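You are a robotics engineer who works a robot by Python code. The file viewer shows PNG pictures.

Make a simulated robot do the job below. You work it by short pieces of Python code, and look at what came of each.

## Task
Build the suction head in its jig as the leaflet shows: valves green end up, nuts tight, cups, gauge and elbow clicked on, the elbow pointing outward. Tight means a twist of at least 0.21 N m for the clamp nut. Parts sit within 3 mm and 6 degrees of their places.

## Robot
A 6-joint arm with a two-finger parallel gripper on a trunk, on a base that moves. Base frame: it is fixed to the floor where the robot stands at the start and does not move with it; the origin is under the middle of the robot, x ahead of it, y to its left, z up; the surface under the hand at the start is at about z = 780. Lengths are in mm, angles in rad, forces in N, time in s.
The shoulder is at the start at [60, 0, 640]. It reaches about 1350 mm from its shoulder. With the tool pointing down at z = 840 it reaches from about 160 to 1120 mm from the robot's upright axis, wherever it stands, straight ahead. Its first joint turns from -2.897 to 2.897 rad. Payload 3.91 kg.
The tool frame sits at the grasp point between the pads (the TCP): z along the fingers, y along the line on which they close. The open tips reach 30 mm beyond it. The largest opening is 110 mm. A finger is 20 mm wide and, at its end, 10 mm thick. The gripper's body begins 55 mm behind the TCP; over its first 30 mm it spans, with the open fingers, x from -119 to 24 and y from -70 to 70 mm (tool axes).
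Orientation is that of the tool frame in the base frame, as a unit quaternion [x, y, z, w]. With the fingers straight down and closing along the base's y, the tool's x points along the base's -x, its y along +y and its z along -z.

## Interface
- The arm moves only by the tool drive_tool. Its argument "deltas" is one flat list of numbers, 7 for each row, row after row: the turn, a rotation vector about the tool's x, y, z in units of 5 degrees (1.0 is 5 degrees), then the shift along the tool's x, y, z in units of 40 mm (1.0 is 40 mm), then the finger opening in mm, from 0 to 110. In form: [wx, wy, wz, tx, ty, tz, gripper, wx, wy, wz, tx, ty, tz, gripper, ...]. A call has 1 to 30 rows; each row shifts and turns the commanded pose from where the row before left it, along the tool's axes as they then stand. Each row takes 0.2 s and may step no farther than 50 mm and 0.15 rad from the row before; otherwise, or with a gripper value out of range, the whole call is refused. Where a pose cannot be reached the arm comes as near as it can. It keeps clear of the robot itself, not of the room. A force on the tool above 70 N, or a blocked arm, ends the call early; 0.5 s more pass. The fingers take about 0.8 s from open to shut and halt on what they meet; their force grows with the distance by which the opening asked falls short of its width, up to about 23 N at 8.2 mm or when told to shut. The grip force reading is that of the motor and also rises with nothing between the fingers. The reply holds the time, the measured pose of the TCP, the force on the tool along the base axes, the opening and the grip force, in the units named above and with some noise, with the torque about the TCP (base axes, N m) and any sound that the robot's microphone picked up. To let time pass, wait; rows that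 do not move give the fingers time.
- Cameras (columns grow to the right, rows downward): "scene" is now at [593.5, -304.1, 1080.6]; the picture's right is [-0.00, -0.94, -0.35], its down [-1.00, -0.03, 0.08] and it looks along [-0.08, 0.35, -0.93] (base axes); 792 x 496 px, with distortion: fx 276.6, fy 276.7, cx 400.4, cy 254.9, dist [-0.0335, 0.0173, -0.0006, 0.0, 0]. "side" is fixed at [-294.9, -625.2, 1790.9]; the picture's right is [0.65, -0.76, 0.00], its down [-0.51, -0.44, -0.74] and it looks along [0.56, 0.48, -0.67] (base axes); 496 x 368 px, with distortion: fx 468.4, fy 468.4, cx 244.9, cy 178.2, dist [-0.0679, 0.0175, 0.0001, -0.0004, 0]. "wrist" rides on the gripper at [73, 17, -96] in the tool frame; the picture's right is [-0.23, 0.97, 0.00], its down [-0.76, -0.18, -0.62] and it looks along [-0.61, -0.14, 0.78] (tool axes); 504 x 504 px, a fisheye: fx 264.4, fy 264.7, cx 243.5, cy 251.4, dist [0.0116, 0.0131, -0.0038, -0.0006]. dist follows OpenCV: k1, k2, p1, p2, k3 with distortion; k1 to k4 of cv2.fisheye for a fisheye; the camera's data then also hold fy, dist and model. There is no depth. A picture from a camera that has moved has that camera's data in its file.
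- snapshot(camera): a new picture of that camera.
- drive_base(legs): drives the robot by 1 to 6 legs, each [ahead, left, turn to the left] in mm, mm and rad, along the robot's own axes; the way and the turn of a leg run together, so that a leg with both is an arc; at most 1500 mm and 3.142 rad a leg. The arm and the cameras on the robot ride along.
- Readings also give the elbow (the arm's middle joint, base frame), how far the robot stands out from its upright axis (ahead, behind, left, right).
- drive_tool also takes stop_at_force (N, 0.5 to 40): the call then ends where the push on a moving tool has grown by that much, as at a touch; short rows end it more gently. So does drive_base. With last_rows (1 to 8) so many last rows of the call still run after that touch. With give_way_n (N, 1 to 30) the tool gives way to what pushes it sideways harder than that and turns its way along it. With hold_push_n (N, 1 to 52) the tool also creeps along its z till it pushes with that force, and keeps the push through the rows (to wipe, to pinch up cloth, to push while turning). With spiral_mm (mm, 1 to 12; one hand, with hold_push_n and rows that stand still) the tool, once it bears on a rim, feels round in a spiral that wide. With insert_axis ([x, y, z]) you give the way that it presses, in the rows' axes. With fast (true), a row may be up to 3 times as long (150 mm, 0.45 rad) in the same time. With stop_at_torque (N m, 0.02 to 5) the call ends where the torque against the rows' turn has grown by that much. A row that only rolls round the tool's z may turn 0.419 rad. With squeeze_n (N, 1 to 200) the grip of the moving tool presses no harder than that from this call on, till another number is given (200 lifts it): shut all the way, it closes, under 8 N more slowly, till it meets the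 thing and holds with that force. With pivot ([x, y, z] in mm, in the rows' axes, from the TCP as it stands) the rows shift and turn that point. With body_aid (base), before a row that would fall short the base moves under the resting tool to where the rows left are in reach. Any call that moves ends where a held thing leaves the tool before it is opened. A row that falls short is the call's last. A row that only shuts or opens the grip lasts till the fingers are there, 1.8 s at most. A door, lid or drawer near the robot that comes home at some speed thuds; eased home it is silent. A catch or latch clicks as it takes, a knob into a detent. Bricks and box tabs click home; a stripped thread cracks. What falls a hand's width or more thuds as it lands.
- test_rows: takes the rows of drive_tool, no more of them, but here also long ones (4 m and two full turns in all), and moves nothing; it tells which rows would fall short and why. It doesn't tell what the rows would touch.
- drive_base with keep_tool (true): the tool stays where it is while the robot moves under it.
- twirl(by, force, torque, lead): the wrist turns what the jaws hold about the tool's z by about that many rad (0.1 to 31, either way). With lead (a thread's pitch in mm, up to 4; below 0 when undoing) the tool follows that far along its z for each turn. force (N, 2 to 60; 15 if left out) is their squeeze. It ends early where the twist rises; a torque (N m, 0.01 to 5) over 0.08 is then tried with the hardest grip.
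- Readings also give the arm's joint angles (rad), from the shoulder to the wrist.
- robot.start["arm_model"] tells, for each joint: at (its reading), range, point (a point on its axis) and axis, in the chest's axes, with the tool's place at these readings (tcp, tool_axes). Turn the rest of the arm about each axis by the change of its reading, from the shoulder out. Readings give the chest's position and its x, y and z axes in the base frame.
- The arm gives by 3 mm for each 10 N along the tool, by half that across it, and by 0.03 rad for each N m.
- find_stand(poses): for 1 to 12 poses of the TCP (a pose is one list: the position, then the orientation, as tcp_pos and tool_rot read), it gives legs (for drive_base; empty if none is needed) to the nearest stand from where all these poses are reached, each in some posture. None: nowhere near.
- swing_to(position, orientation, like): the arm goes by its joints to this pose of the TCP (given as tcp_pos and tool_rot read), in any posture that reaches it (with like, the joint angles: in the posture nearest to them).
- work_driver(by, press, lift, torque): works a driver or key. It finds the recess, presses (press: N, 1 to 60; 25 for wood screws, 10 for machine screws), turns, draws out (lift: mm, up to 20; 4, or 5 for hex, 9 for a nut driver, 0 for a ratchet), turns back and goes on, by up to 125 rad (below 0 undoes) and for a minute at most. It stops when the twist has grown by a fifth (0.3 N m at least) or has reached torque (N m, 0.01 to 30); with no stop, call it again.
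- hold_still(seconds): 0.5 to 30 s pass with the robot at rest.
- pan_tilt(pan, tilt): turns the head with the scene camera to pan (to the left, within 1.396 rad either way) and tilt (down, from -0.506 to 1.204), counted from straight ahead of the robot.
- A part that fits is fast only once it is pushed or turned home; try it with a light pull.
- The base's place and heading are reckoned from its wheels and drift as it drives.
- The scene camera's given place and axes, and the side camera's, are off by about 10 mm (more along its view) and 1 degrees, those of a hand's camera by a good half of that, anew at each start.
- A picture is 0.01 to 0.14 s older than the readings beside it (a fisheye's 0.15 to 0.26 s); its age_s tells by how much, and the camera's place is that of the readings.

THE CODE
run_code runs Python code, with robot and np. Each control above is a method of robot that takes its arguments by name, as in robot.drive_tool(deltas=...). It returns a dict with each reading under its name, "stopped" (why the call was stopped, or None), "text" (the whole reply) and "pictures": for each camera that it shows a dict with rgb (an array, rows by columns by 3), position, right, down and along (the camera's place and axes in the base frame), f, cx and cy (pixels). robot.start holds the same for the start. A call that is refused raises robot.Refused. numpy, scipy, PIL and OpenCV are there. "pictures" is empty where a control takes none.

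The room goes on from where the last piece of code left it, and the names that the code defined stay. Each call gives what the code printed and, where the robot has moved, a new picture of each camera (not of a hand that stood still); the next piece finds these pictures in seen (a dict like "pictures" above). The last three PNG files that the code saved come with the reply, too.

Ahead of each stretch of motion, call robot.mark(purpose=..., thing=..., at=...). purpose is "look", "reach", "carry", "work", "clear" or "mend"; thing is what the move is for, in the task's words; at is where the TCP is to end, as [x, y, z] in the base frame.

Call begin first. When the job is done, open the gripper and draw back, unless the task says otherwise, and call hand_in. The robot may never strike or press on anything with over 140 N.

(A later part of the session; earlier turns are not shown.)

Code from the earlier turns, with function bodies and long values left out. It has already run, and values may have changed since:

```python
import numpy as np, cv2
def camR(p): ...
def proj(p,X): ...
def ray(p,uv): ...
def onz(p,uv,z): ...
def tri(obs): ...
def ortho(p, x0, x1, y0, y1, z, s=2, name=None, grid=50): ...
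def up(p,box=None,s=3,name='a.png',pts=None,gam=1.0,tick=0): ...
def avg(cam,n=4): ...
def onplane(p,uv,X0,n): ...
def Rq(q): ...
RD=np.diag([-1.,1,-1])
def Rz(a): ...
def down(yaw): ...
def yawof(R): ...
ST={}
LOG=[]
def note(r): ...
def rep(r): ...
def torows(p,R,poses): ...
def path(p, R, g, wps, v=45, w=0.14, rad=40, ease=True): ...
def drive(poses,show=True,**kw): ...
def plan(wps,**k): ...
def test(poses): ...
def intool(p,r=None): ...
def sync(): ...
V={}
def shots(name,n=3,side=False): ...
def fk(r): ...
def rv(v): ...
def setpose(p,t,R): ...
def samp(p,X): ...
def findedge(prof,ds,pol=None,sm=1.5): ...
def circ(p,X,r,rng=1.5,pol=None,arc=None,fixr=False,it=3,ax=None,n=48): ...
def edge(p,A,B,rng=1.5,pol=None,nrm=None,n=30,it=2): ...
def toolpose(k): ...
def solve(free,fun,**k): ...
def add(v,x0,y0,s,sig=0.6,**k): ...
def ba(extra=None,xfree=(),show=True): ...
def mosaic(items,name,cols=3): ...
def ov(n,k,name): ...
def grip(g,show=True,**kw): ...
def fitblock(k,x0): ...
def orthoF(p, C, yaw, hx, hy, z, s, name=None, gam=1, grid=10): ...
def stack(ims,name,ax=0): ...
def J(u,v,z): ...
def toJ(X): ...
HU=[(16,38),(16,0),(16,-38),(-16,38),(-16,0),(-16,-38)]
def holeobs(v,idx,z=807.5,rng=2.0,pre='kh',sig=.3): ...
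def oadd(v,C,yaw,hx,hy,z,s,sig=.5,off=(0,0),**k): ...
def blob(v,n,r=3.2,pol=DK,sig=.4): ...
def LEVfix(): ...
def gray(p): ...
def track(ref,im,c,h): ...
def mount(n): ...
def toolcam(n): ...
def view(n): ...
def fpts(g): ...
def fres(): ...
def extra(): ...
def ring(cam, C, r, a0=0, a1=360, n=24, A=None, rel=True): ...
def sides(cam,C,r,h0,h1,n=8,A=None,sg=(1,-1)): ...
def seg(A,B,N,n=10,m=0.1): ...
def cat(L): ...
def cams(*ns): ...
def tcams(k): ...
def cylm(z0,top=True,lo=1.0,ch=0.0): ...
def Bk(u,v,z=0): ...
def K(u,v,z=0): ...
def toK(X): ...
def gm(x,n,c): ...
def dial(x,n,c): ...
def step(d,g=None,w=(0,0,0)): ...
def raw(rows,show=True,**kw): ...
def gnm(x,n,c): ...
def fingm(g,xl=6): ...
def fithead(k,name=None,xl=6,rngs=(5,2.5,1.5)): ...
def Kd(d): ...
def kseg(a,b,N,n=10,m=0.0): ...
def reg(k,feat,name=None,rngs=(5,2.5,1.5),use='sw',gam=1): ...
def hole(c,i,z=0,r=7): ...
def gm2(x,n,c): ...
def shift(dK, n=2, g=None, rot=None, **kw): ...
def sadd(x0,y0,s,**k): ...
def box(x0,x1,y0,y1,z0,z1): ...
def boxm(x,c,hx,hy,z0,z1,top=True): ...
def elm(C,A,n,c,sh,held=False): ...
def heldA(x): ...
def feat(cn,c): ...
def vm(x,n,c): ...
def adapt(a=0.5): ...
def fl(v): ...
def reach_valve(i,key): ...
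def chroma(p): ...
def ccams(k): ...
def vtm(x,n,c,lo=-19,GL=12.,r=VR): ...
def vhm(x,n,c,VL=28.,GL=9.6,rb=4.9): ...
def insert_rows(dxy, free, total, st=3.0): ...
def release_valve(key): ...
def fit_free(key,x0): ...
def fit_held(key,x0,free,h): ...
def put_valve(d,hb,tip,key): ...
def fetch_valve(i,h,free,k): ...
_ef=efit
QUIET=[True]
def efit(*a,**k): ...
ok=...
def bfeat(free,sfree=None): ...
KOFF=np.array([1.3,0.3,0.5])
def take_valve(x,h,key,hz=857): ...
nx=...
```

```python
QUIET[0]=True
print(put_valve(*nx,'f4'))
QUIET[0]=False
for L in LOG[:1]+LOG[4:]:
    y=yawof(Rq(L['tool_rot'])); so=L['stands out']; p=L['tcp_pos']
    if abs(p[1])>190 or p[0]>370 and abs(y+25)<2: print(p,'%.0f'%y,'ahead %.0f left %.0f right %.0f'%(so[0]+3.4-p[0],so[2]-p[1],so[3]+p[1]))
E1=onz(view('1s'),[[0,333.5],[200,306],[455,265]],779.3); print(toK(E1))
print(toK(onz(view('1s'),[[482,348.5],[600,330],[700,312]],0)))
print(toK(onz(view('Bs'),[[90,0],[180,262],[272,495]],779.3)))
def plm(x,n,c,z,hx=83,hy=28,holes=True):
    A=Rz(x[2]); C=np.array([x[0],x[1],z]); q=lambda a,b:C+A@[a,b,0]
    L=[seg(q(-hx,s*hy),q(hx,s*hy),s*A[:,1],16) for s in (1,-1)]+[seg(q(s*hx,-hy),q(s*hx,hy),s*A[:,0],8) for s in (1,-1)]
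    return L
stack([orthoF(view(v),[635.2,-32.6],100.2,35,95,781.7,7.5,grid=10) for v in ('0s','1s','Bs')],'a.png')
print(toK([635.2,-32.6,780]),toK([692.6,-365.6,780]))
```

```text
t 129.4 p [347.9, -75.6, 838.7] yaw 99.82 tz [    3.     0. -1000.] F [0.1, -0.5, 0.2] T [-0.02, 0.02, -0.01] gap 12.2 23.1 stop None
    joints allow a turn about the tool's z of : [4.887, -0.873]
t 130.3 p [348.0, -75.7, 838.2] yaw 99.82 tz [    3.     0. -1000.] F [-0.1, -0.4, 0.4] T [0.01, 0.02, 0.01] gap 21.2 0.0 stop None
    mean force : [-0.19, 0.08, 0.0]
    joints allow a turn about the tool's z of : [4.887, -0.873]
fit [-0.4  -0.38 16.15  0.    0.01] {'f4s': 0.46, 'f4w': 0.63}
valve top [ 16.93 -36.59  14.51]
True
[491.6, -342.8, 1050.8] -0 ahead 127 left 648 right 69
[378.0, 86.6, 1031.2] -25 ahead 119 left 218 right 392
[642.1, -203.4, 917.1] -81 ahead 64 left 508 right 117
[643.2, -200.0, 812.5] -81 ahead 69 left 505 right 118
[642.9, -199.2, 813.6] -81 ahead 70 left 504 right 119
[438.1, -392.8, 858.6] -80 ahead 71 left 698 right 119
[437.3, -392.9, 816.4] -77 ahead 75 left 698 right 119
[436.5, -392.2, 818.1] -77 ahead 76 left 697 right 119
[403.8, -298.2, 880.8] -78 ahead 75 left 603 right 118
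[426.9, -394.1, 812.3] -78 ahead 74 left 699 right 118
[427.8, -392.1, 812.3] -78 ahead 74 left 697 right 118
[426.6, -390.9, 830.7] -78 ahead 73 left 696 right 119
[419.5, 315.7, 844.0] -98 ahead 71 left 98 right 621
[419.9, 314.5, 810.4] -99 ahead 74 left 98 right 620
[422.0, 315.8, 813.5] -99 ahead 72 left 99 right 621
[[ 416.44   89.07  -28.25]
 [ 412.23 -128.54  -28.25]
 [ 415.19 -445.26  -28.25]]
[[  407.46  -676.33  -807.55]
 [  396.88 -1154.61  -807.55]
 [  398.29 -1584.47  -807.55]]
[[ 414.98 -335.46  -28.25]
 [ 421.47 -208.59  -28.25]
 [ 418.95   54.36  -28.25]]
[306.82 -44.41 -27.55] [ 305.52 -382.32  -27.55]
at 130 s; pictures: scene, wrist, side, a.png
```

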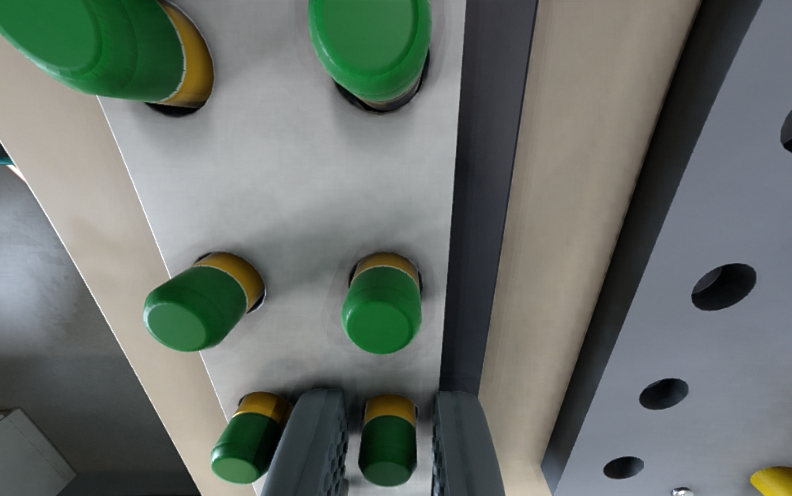

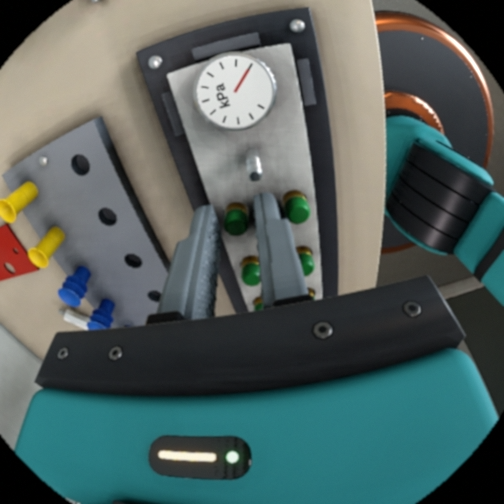

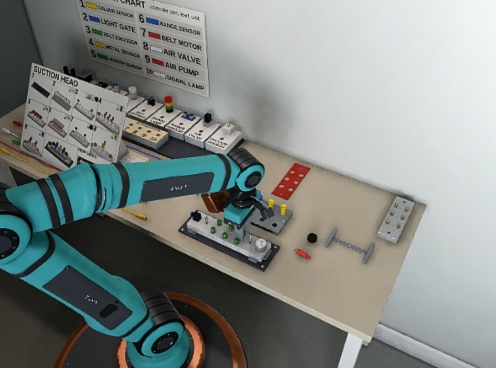

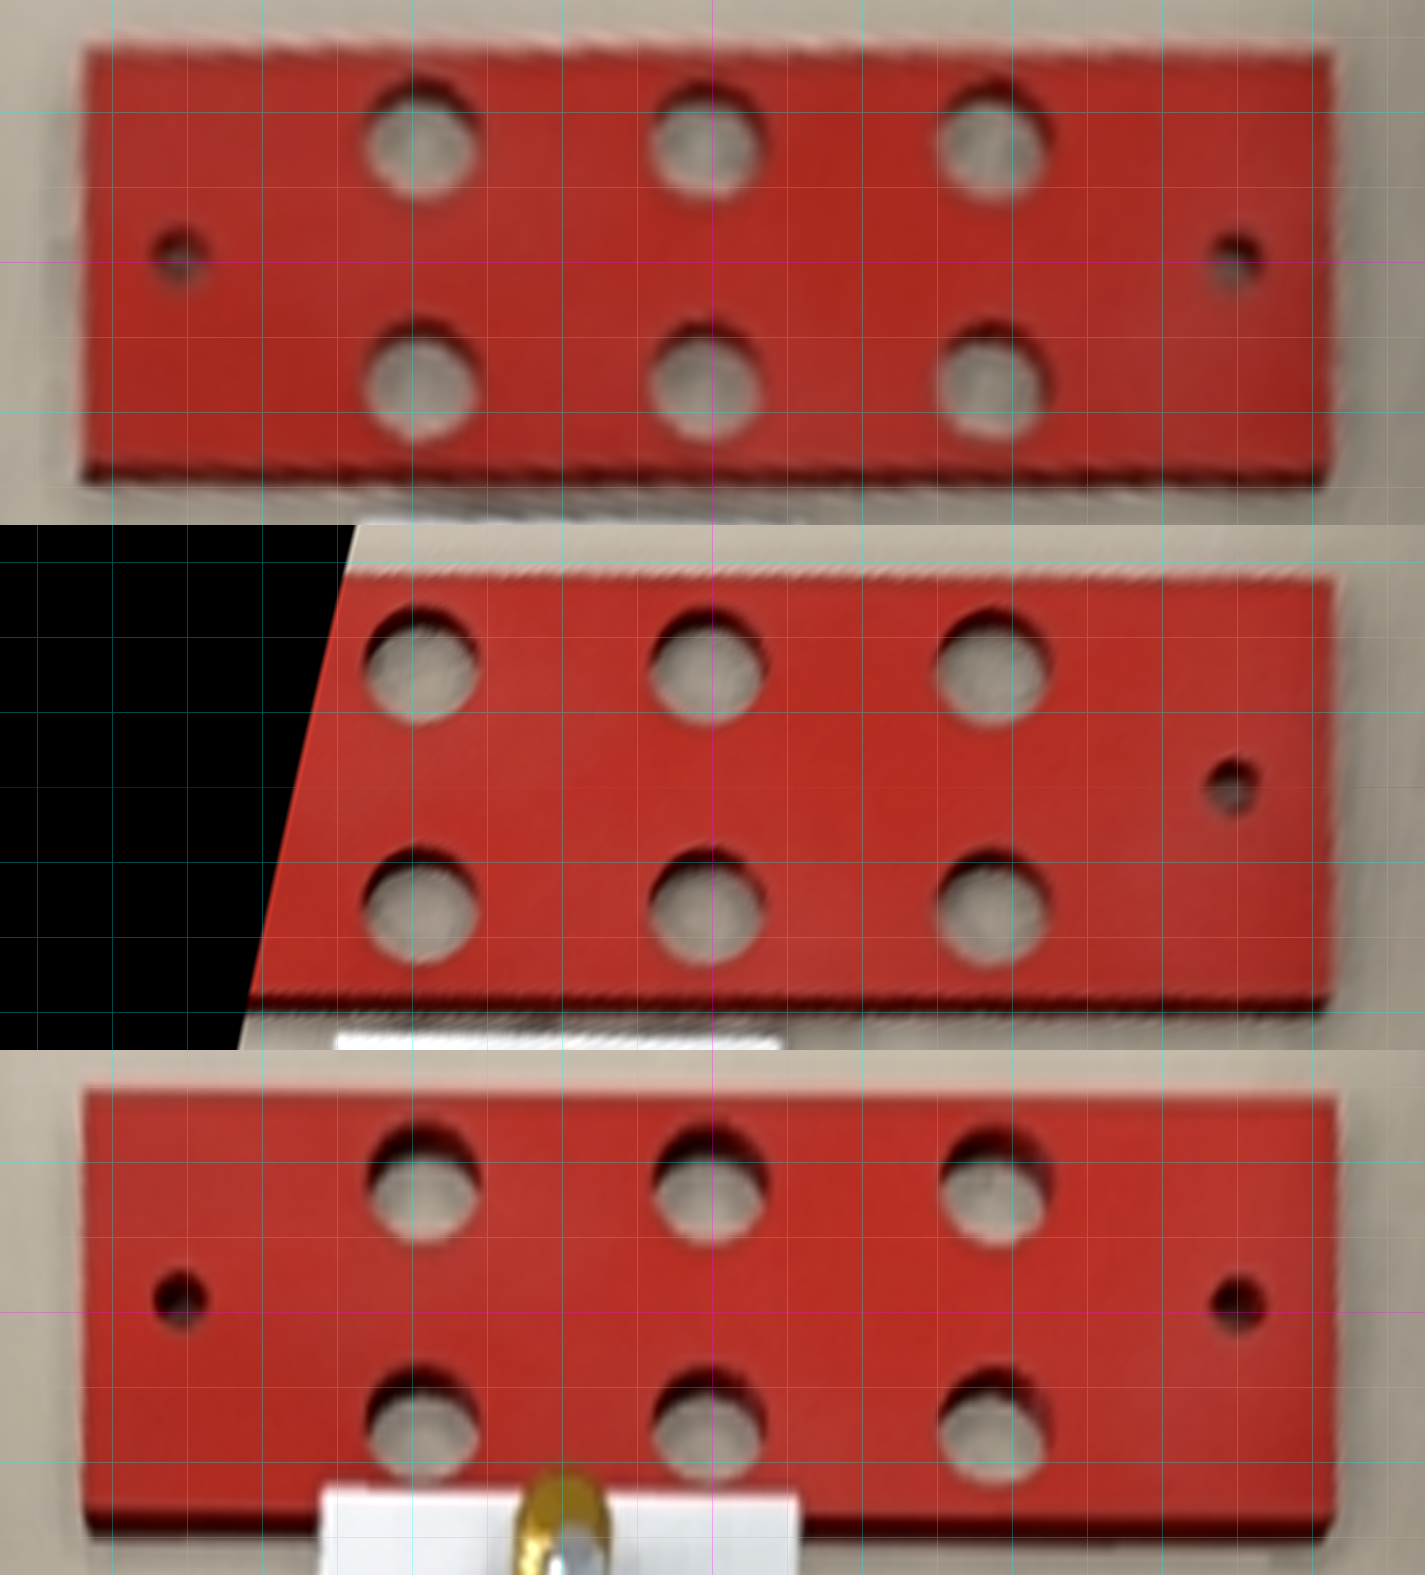

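```python
GC=np.array([634.9,-32.0,781.7]); p=ST['cp']
robot.mark(purpose="reach",thing="gasket",at=[633,-32.3,809.5])
ps1=plan([([p[0],p[1],872],None,21,22),([385,-55,910],down(45),72)],rad=14,w=0.148)
ps2=path(*ps1[-1],[([510,-42,905],down(-70),72),([GC[0]-5,GC[1]-.9,870],down(-169.9),72),([GC[0]-3,GC[1]-.5,850],None,72,15)],rad=14,w=0.149)
print(len(ps1),len(ps2))
al=ps1+ps2
print(robot.test_rows(deltas=torows(ST['cp'],ST['cR'],al[1::2]+al[-1:]))['text'])
r=drive(ps1); adapt(.4); shots('g0',3)
```

```text
10 29
every row is in reach
t 132.7 p [384.0, -55.1, 908.9] yaw 45.03 tz [   -3.     3. -1000.] F [-0.2, -0.4, 0.4] T [0.01, 0.01, -0.01] gap 72.0 0.1 stop None
    joints allow a turn about the tool's z of : [3.84, -1.92]
  M-C [-1.  -0.1 -1.1] [2.93 3.38 0.49]
at 133 s; pictures: scene, wrist, side
```

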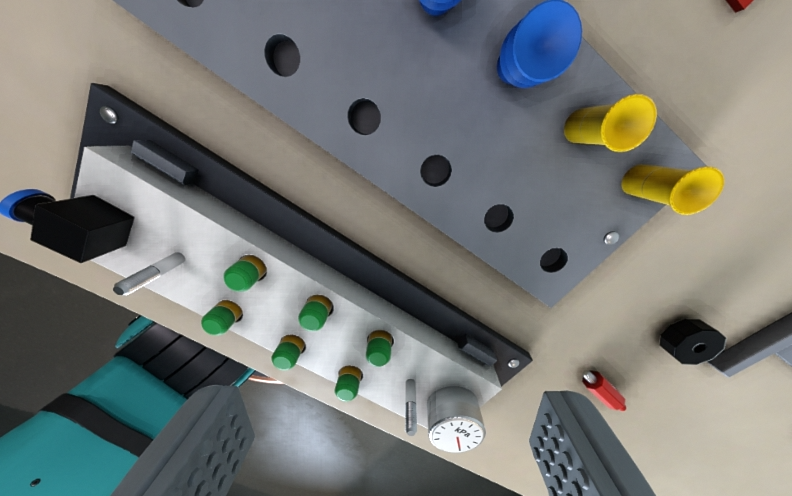

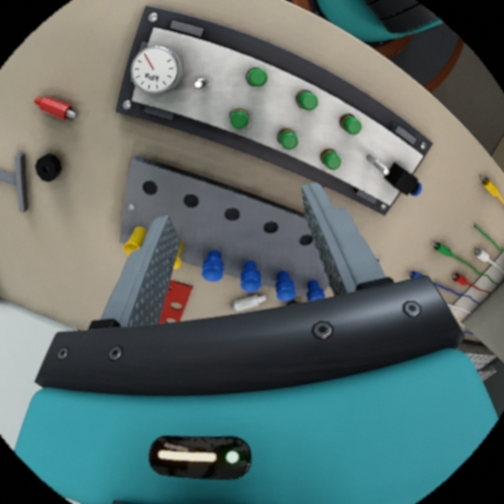

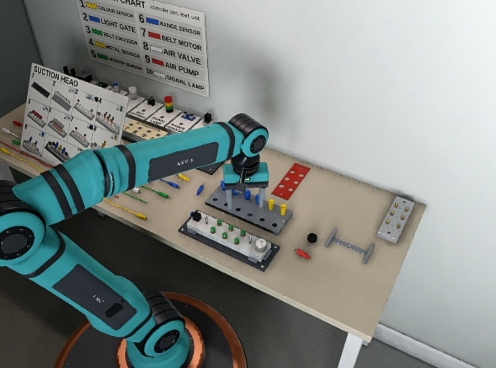

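```python
eu=Rz(10)[:,0]
ps2=plan([([510,-42,905],down(-70),72),([*(GC-12*eu)[:2],872],down(-169.9),72),([*(GC-8*eu)[:2],848],None,72,15)],rad=14,w=0.149)
print(len(ps2))
r=drive(ps2); adapt(.4); print(r['stands out'],r['joint angles']); shots('g1',3,True); print(fithead('g1'))
def gkm(C,A,n,c,th=2.7,small=True,edges=True):
    # C = centre of the top face, A: x along its length, z up
    q=lambda a,b,z=0:C+A@[a,b,z]; L=[]
    for a in (38,0,-38):
        for b in (16,-16): L.append(ring(c,q(a,b),7.75,-85,85,10,A))
    if small:
        for a in (70,-70): L.append(ring(c,q(a,0),3.75,0,360,12,A))
    if edges:
        L+=[seg(q(-80,s*28),q(-15,s*28),s*A[:,1],10,0) for s in (1,-1)]+[seg(q(15,s*28),q(80,s*28),s*A[:,1],10,0) for s in (1,-1)]
    return L
xg=efit({n:chroma(c) for n,c in cams('g1s','g1w').items()},lambda x,n,c:gkm(x[:3],Rz(x[3]),n,c),[*GC,10.1],rngs=(7,4,2,1.5),name='a.png',pad=20)
```

```text
29
t 138.8 p [626.6, -32.3, 848.3] yaw -169.90 tz [   -0.     2. -1000.] F [-0.1, -0.1, -0.6] T [0.02, 0.03, 0.05] gap 72.0 0.2 stop None
    joints allow a turn about the tool's z of : [0.0, -5.76]
  M-C [-0.42  1.09  0.3 ] [ 1.99  0.18 -0.03]
[729.0, 305.0, 305.0, 305.0] [0.059, -0.002, 0.0, 1.983, 0.003, 1.157, 2.904]
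[ 0.69 -3.77 -0.31]
fit [633.78 -33.05 781.38  10.02] {'g1s': 0.37, 'g1w': 0.84}
at 139 s; pictures: scene, wrist, side, a.png
```

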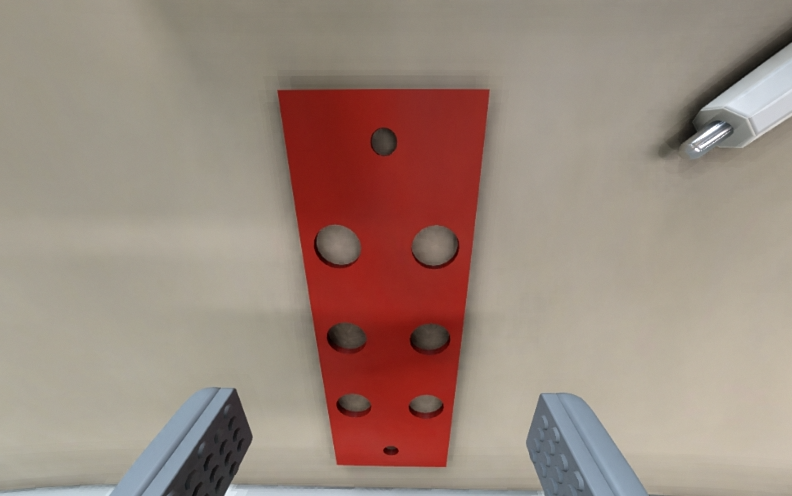

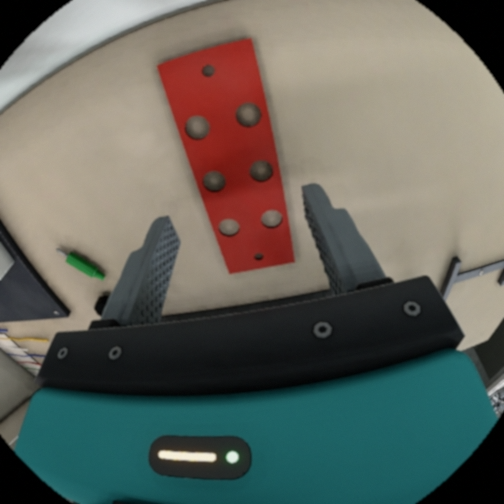

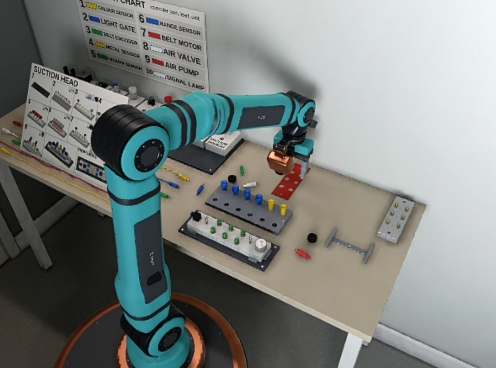

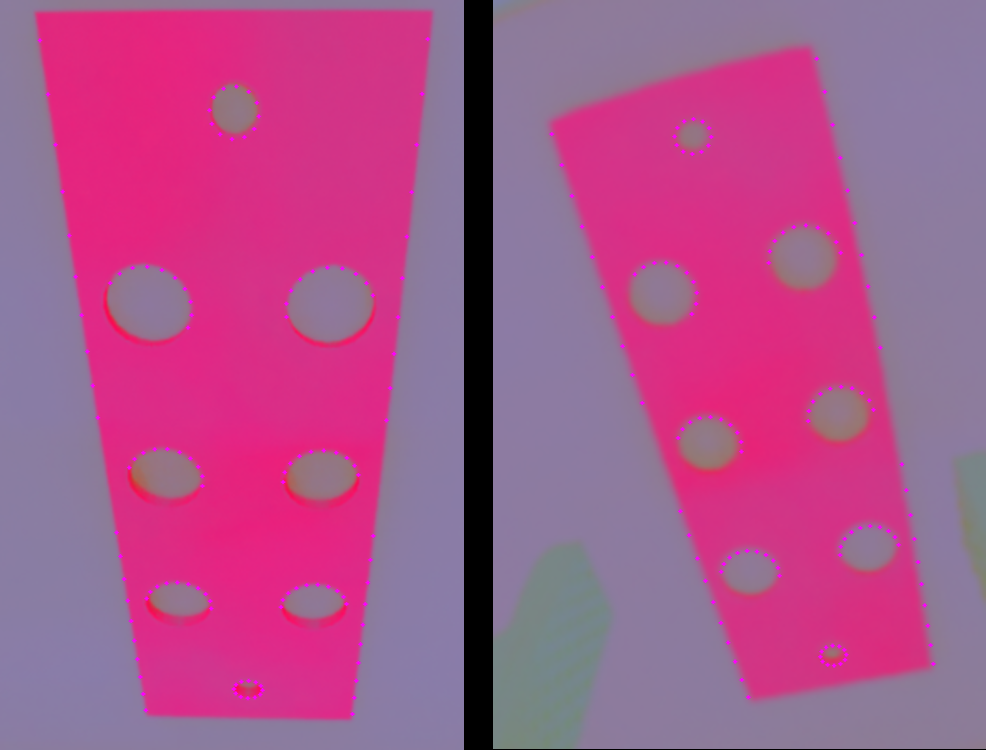

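```python
robot.mark(purpose="reach",thing="gasket",at=[625.9,-34.4,809])
c=ST['cp']+[-.7,-1.8,0]
r=drive(plan([([c[0],c[1],814.5],None,64,14)]))
r=shift([0,0,-8],8,stop_at_force=2.5)
r=note(robot.hold_still(seconds=0.5)) if False else r
shots('g2',2); print(fithead('g2'))
x=efit(ccams('g2'),lambda x,n,c:gkm(x[:3],rv([x[3],x[4],x[5]])@RD,n,c,edges=False),[8,0,27,0,0,0],rngs=(8,4,2,1.5),prior=[3,3,3,.01,.01,.02],name='a.png',pad=20)
```

```text
t 140.2 p [625.2, -35.4, 815.6] yaw -169.90 tz [   -0.     4. -1000.] F [0.7, 0.0, -0.1] T [-0.02, 0.0, 0.02] gap 64.3 0.0 stop None
    joints allow a turn about the tool's z of : [0.0, -5.76]
t 142.3 p [626.7, -34.9, 810.3] yaw -169.90 tz [   -0.     2. -1000.] F [0.7, 0.8, 1.3] T [-0.04, -0.03, 0.01] gap 63.9 0.1 stop stopped in row 8: the force on the tool changed by as much as was asked; the commanded pose now lies on the row's line, as far along as the tool got
    joints allow a turn about the tool's z of : [0.0, -5.76]
    stopped in row 8 : the force on the tool changed by as much as was asked; the commanded pose now lies on the row's line, as far along as the tool got
[ 0.47 -3.94 -0.49]
fit [ 8.42 -0.67 27.17  0.   -0.    0.  ] {'g2s': 0.69, 'g2w': 0.52}
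at 142 s; pictures: scene, wrist, side, a.png
```

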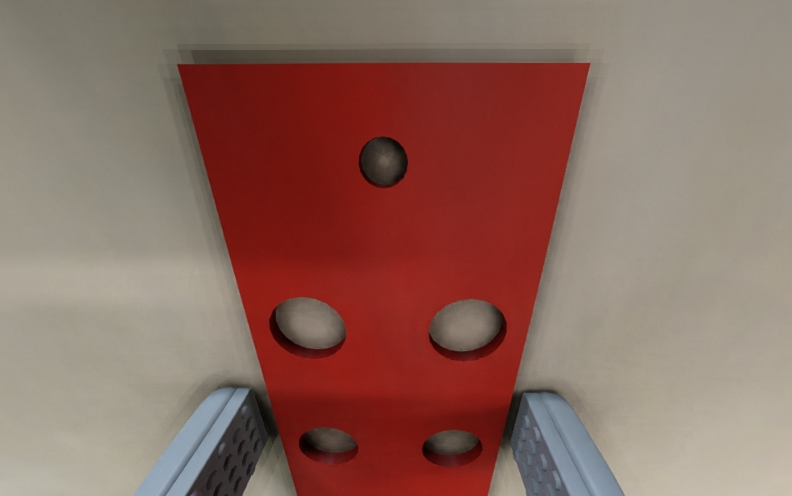

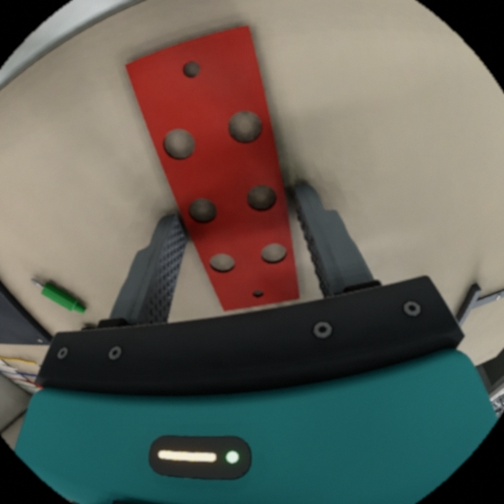

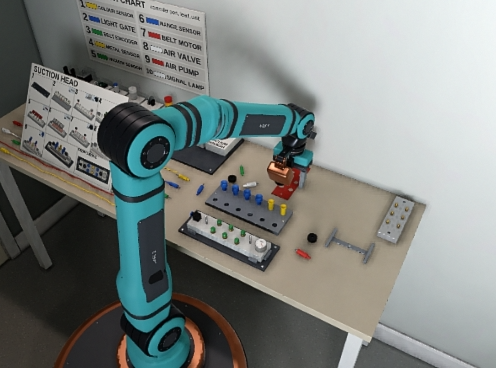

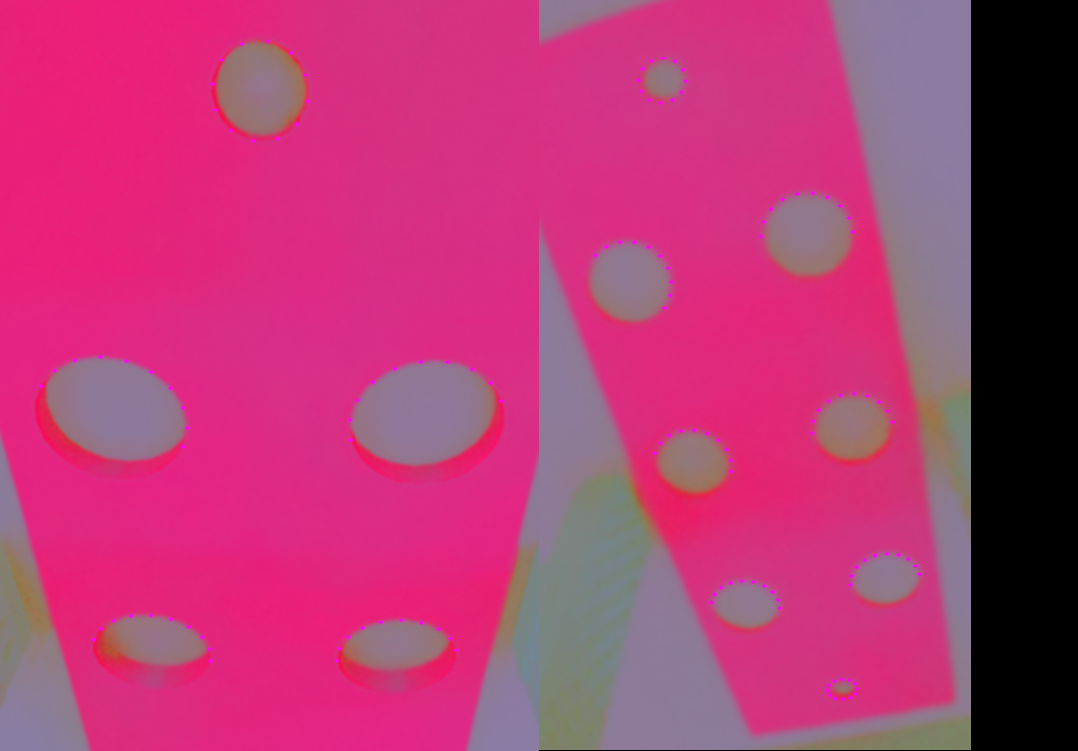

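```python
sync()
r=raw([step([0,-.5,0.6]),step([0,0,0],0),step([0,0,0],0)])
if 52<r['finger_gap']<58:
    robot.mark(purpose="carry",thing="gasket",at=fl([*(K(0,-8)+KOFF)[:2],838]))
    r=raw([step([0,0,-2]),step([0,0,-3]),step([0,0,-5]),step([0,0,-5])])
shots('g3',2); print(fithead('g3'))
x=efit(ccams('g3'),lambda x,n,c:gkm(x[:3],rv([x[3],x[4],x[5]])@RD,n,c,edges=False),[8.4,0,27.2,0,0,0],rngs=(8,4,2,1.5),prior=[3,3,3,.03,.03,.02]); print(x[3:]*1000)
```

```text
t 143.3 p [626.5, -35.1, 809.9] yaw -169.90 tz [   -0.     2. -1000.] F [-0.7, -0.2, 0.7] T [0.03, -0.06, -0.02] gap 55.3 23.4 stop None
    mean force : [-0.13, -0.28, 0.45]
    joints allow a turn about the tool's z of : [0.0, -5.76]
t 144.6 p [627.1, -36.0, 824.3] yaw -169.90 tz [   -2.     2. -1000.] F [-0.2, -0.3, -0.3] T [0.01, 0.01, -0.03] gap 55.3 23.4 stop None
    joints allow a turn about the tool's z of : [0.0, -5.76]
[-1.53 -4.22  0.98]
fit [ 7.6   0.24 26.5   0.01 -0.02  0.  ] {'g3s': 0.9, 'g3w': 1.01}
[  6.86 -23.7    0.92]
at 145 s; pictures: scene, wrist, side
```

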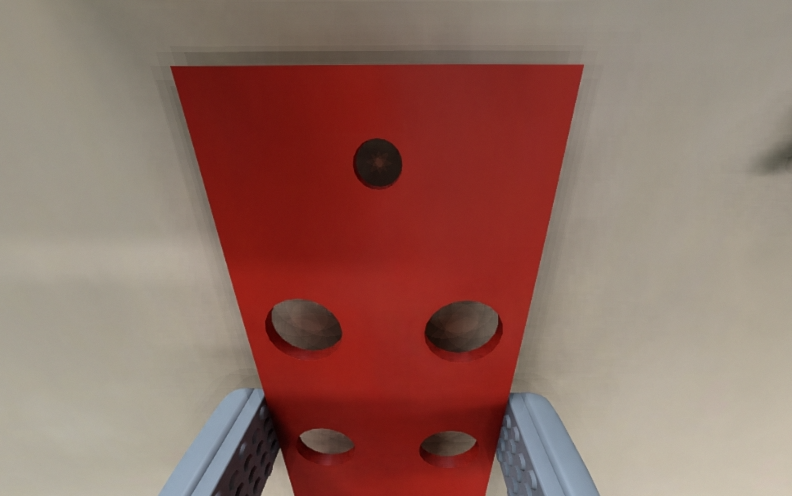

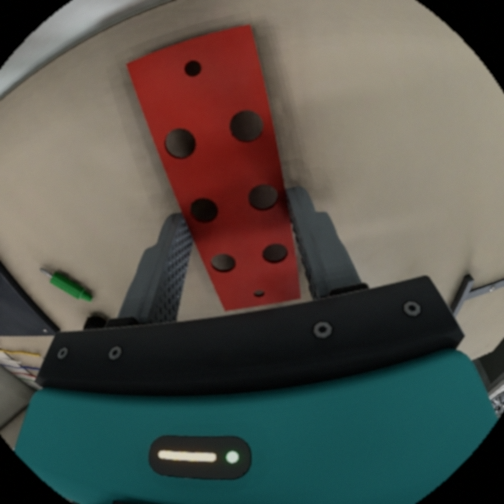

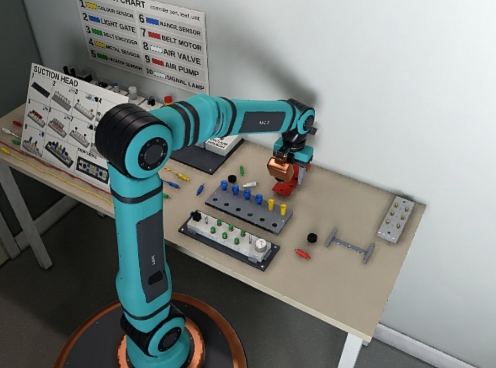

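```python
tg=K(0,-8.4)+KOFF; p=ST['cp']
ps=plan([([p[0]-20,p[1]-3,880],None,0,15),([tg[0]+30,tg[1]+5,890],down(-80),0,24),([tg[0],tg[1],888],None,0,15),([tg[0],tg[1],875],None,0,8)],rad=20,w=0.12); print(len(ps))
r=drive(ps); adapt(.4); shots('g4',4,True); print(fithead('g4'))
up(V['g4s'],None,2,'a.png',gam=.7); up(V['g4w'],(60,0,400,330),4,'b.png',gam=.7)
```

```text
23
t 149.5 p [326.4, -50.9, 874.9] yaw -79.93 tz [    2.    -1. -1000.] F [0.5, 0.3, -0.7] T [-0.01, 0.03, -0.02] gap 55.3 22.5 stop None
    joints allow a turn about the tool's z of : [1.745, -4.189]
  M-C [-1.69 -0.79 -0.1 ] [-1.29 -1.53  1.15]
[-3.5  -0.74  0.15]
at 149 s; pictures: scene, wrist, side, a.png, b.png
```

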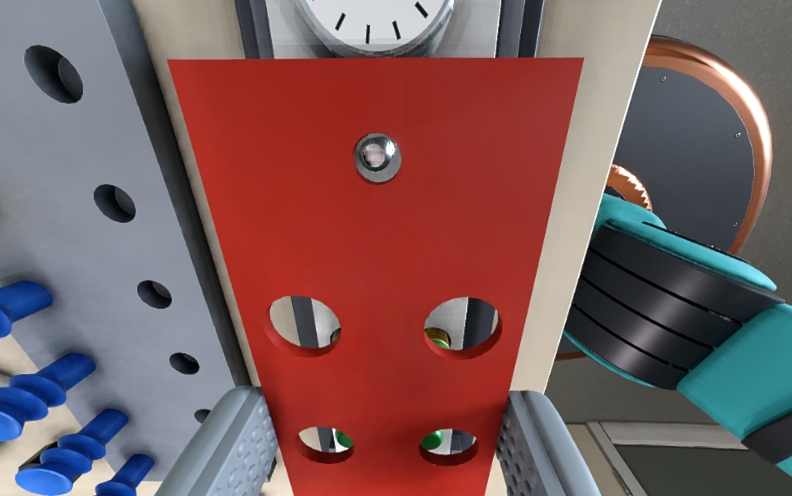

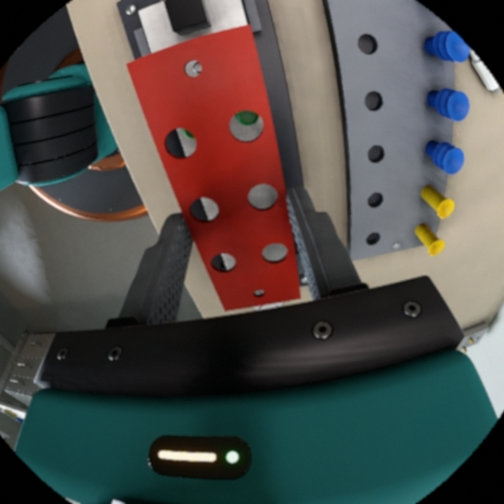

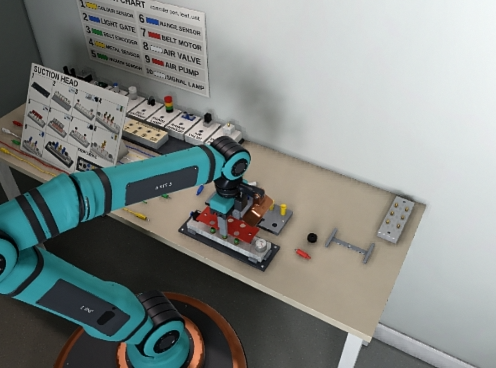

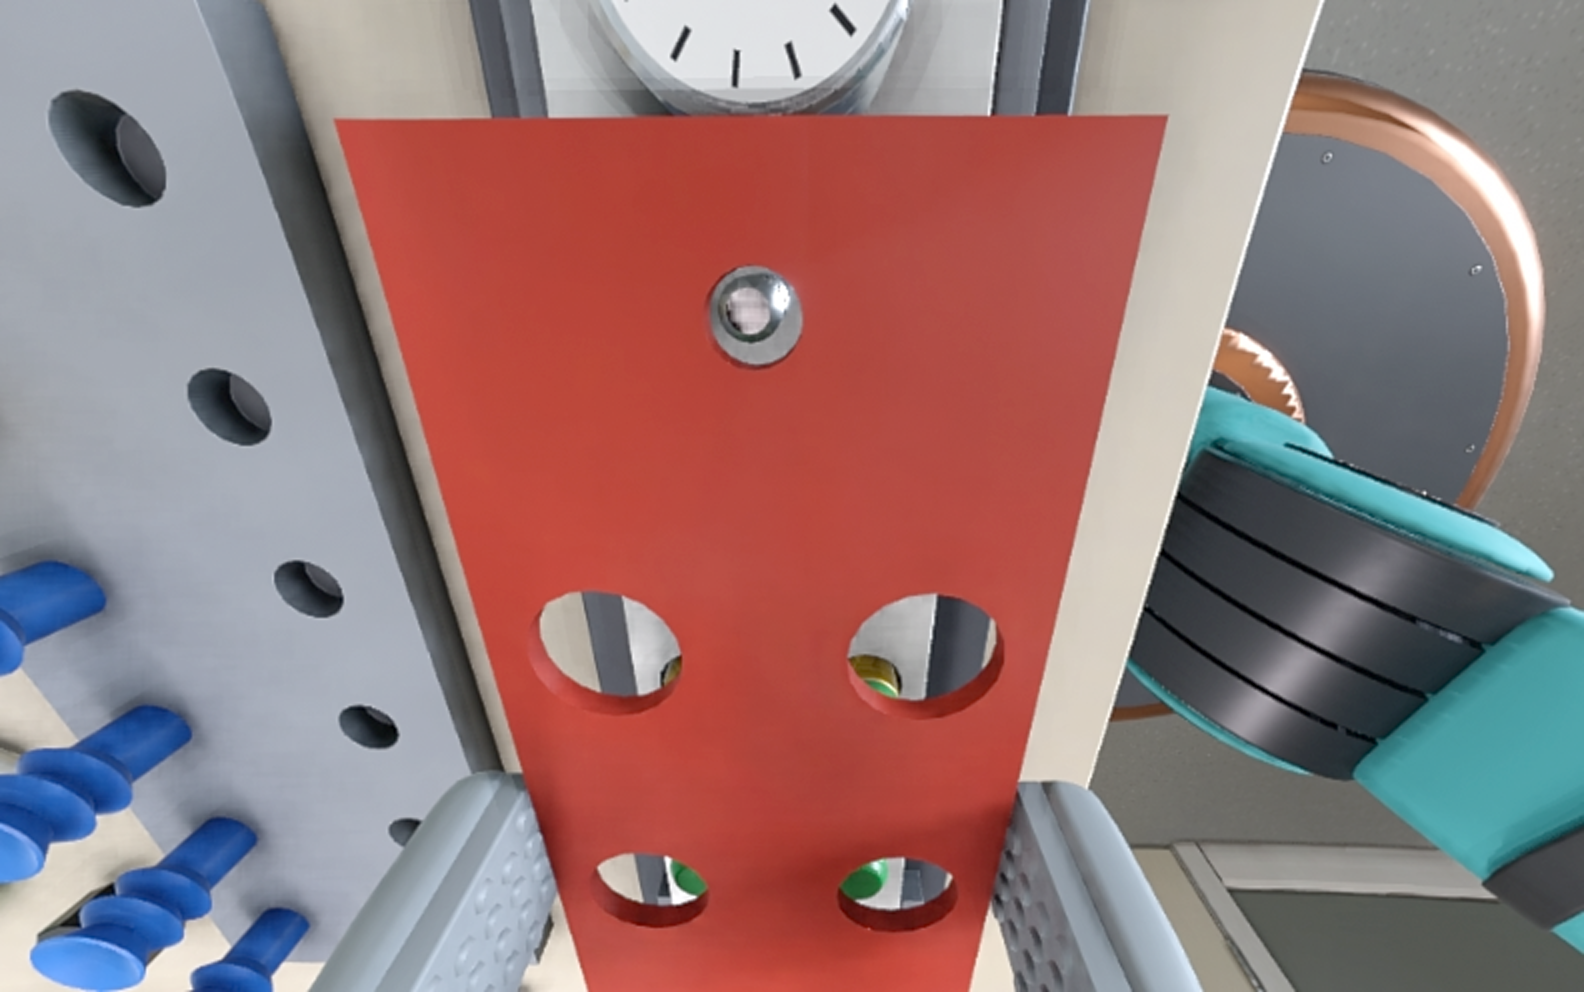

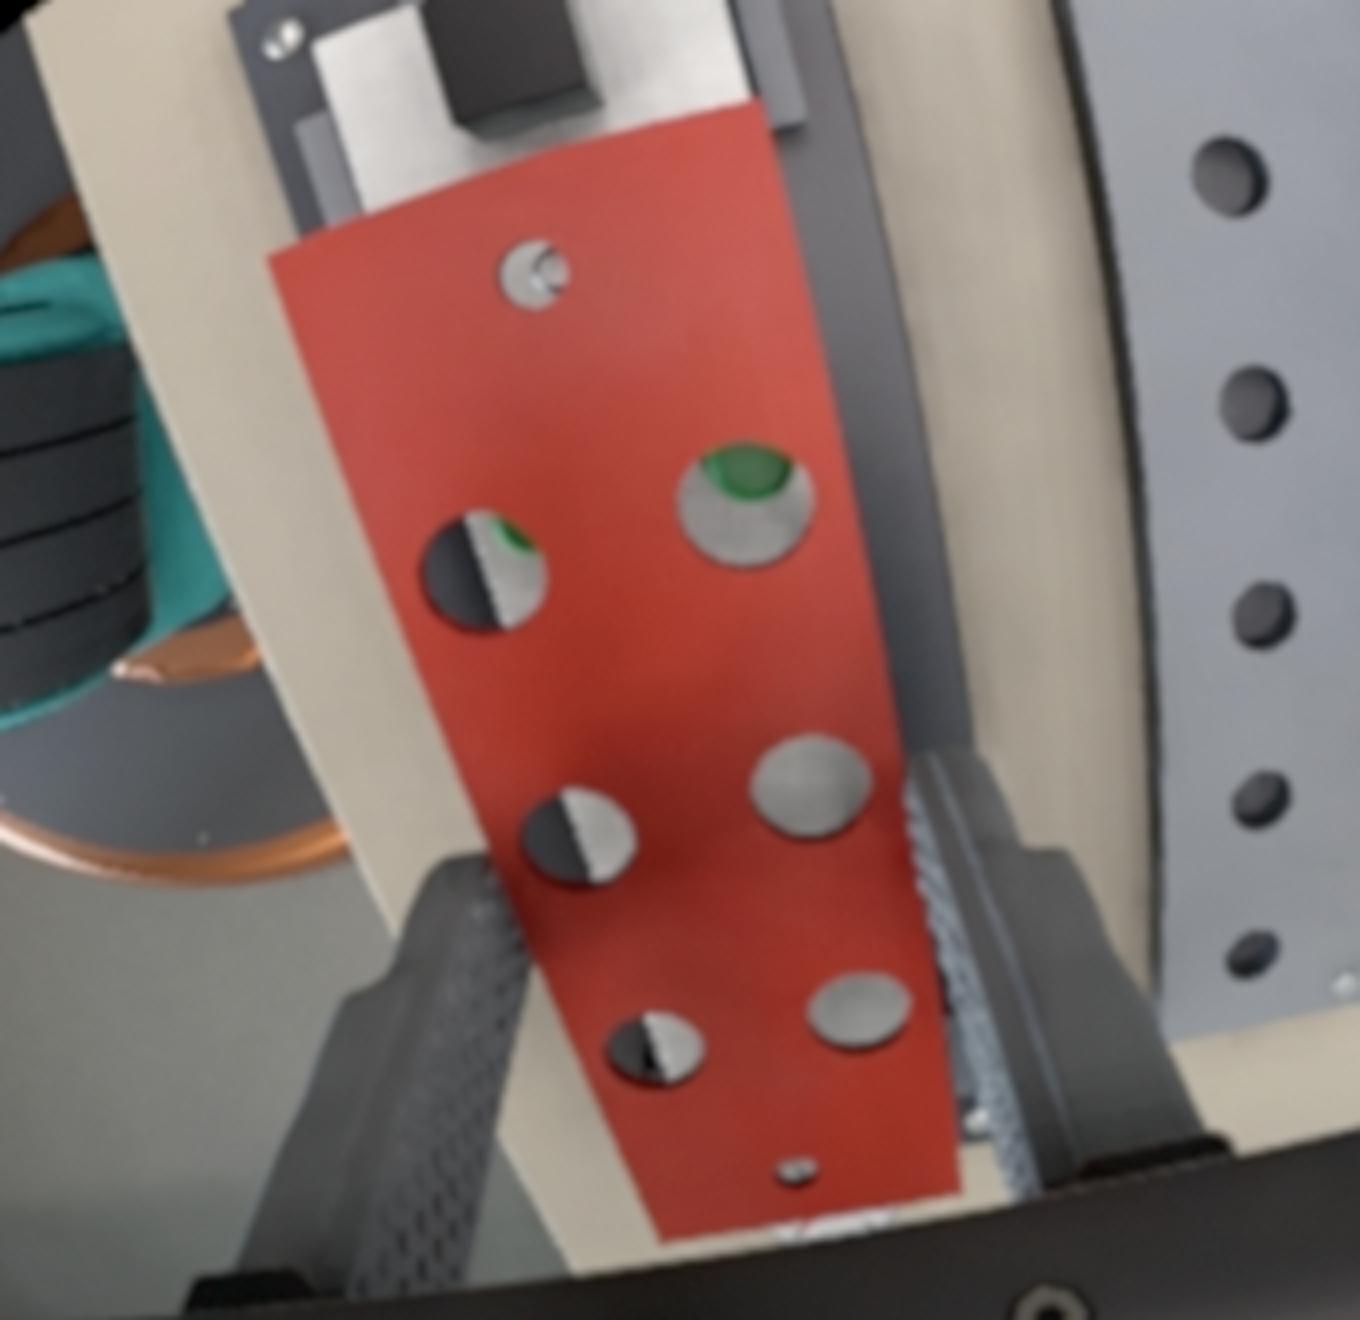

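```python
def stud_off(k,zt,zb,xs,xw,rh=3.75,rs=1.75,name='a.png',seed=None):
    t,R=toolpose(k); Zup=R.T@[0,0,1.]; out=[]; its=[]
    for c,x0,vv in (('s',xs,-70),('w',xw,70)):
        cam=toolcam(k+c); zs=(R.T@(K(0,vv,31)+KOFF-t))[2]
        h=circ(cam,[x0,0,zt],rh,rng=1.2,it=4)
        s0=R.T@(K(0,vv,31)+KOFF-t) if seed is None else onplane(cam,seed[c],[0,0,zs],np.array([0,0,1.]))
        s=circ(cam,s0,rs,rng=.5,it=2,fixr=True) if seed is None else dict(X=s0,r=rs)
        d=(R@(s['X']-h['X']-(s['X']-h['X'])[2]*(-Zup)))@Rz(10); out.append(d[:2])
        print(c,'hole',h['X'],'%.2f'%h['r'],'stud',s['X'],'offset K',d[:2])
        u=proj(cam,h['X']); w=36 if c=='s' else 16
        its.append(((cam,(u[0]-w,u[1]-w,u[0]+w,u[1]+w),350/w),dict(gam=.7,pts=proj(cam,np.concatenate([ring(cam,h['X'],h['r'])[0],ring(cam,s['X'],rs)[0],ring(cam,s['X']+[0,0,2.5],3)[0]])))))
    mosaic(its,name,2); return np.array(out)
o=stud_off('g4',27.2,30.2,-61.6,78.4,seed={'s':[372.4,155.3],'w':[60+551/4-.4,270/4-.4]})
```

```text
s hole [-61.37   0.1   27.2 ] 3.01 stud [-61.61   2.38  35.95] offset K [ 2.29 -0.24]
w hole [78.48  0.62 27.2 ] 3.62 stud [78.93  1.27 35.74] offset K [0.66 0.44]
at 149 s; pictures: a.png
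```

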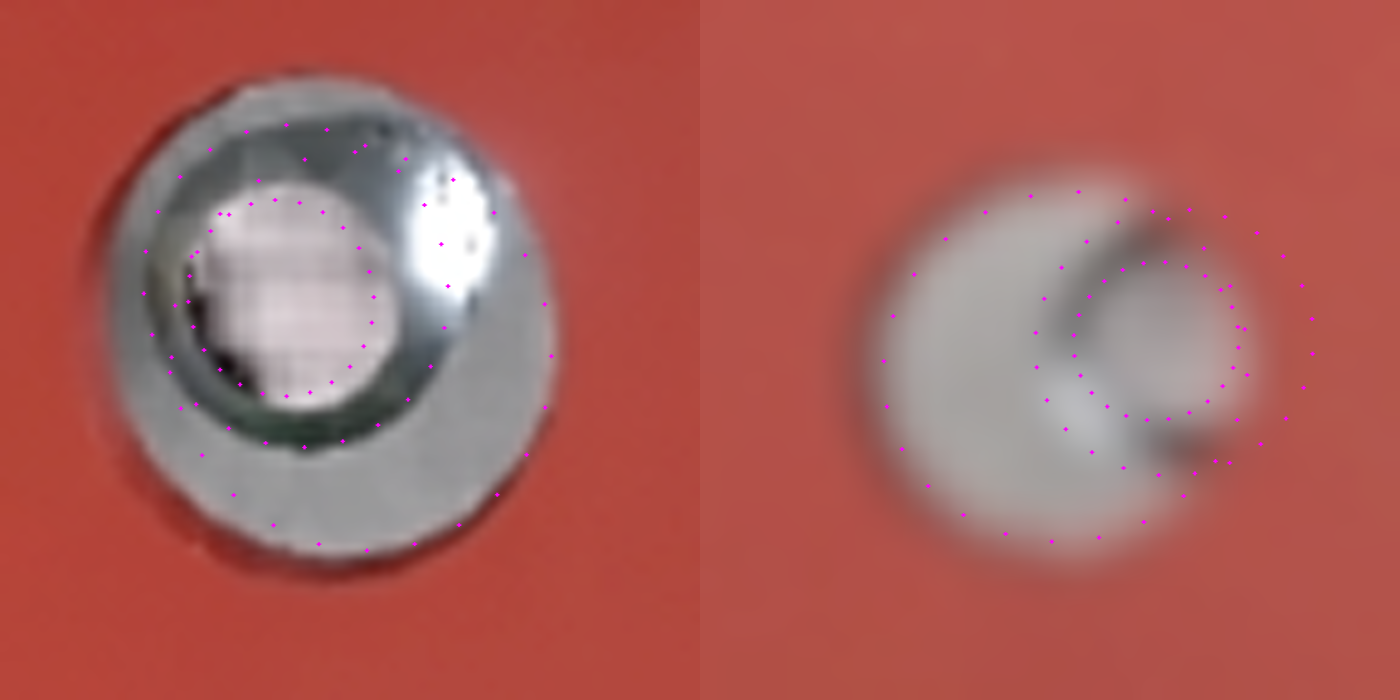

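```python
r=shift([1.1,0.25,-3.2],2,rot=[0,0,0.45])
shots('g5',4); print(fithead('g5'))
def stud_off(k,zt,xs,xw,rh=3.75,rs=1.9,name='a.png',seed=None,chrom=True,zb=None):
    t,R=toolpose(k); Zup=R.T@[0,0,1.]; out=[]; its=[]
    for c,x0,vv in (('s',xs,-70),('w',xw,70)):
        cam=toolcam(k+c); S=R.T@(K(0,vv,31)+KOFF-t)
        h=circ(cam,[x0,.6,zt],rh,rng=.8,it=4,pol=[0,-.7,-.7] if chrom else None)
        if seed is not None: S=onplane(cam,seed[c],S,np.array([0,0,1.]))
        e=S-h['X']; d=(R@(e+e[2]*Zup))@Rz(10); out.append(d[:2])
        print(c,'hole',h['X'],'%.2f'%h['r'],'stud',S,'offset K',d[:2])
        u=proj(cam,h['X']).round(); w=35 if c=='s' else 14
        its.append(((cam,(u[0]-w,u[1]-w,u[0]+w,u[1]+w),350/w),dict(gam=.7,tick=10,pts=proj(cam,np.concatenate([ring(cam,h['X'],h['r'])[0],ring(cam,S,rs)[0]])))))
    mosaic(its,name,2); return np.array(out)
o=stud_off('g5',27.2,-61.6,78.4)
```

```text
t 150.2 p [328.9, -50.1, 869.5] yaw -79.54 tz [    2.    -1. -1000.] F [-0.5, -0.4, -0.1] T [-0.01, 0.01, 0.02] gap 55.3 22.6 stop None
    joints allow a turn about the tool's z of : [1.745, -4.189]
[-3.58 -0.72  0.13]
s hole [-61.85   0.6   27.2 ] 3.56 stud [-61.42  -1.34  30.55] offset K [-1.94  0.41]
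w hole [78.49  0.61 27.2 ] 3.61 stud [78.58 -0.21 30.33] offset K [-0.81  0.08]
at 150 s; pictures: scene, wrist, side, a.png
```

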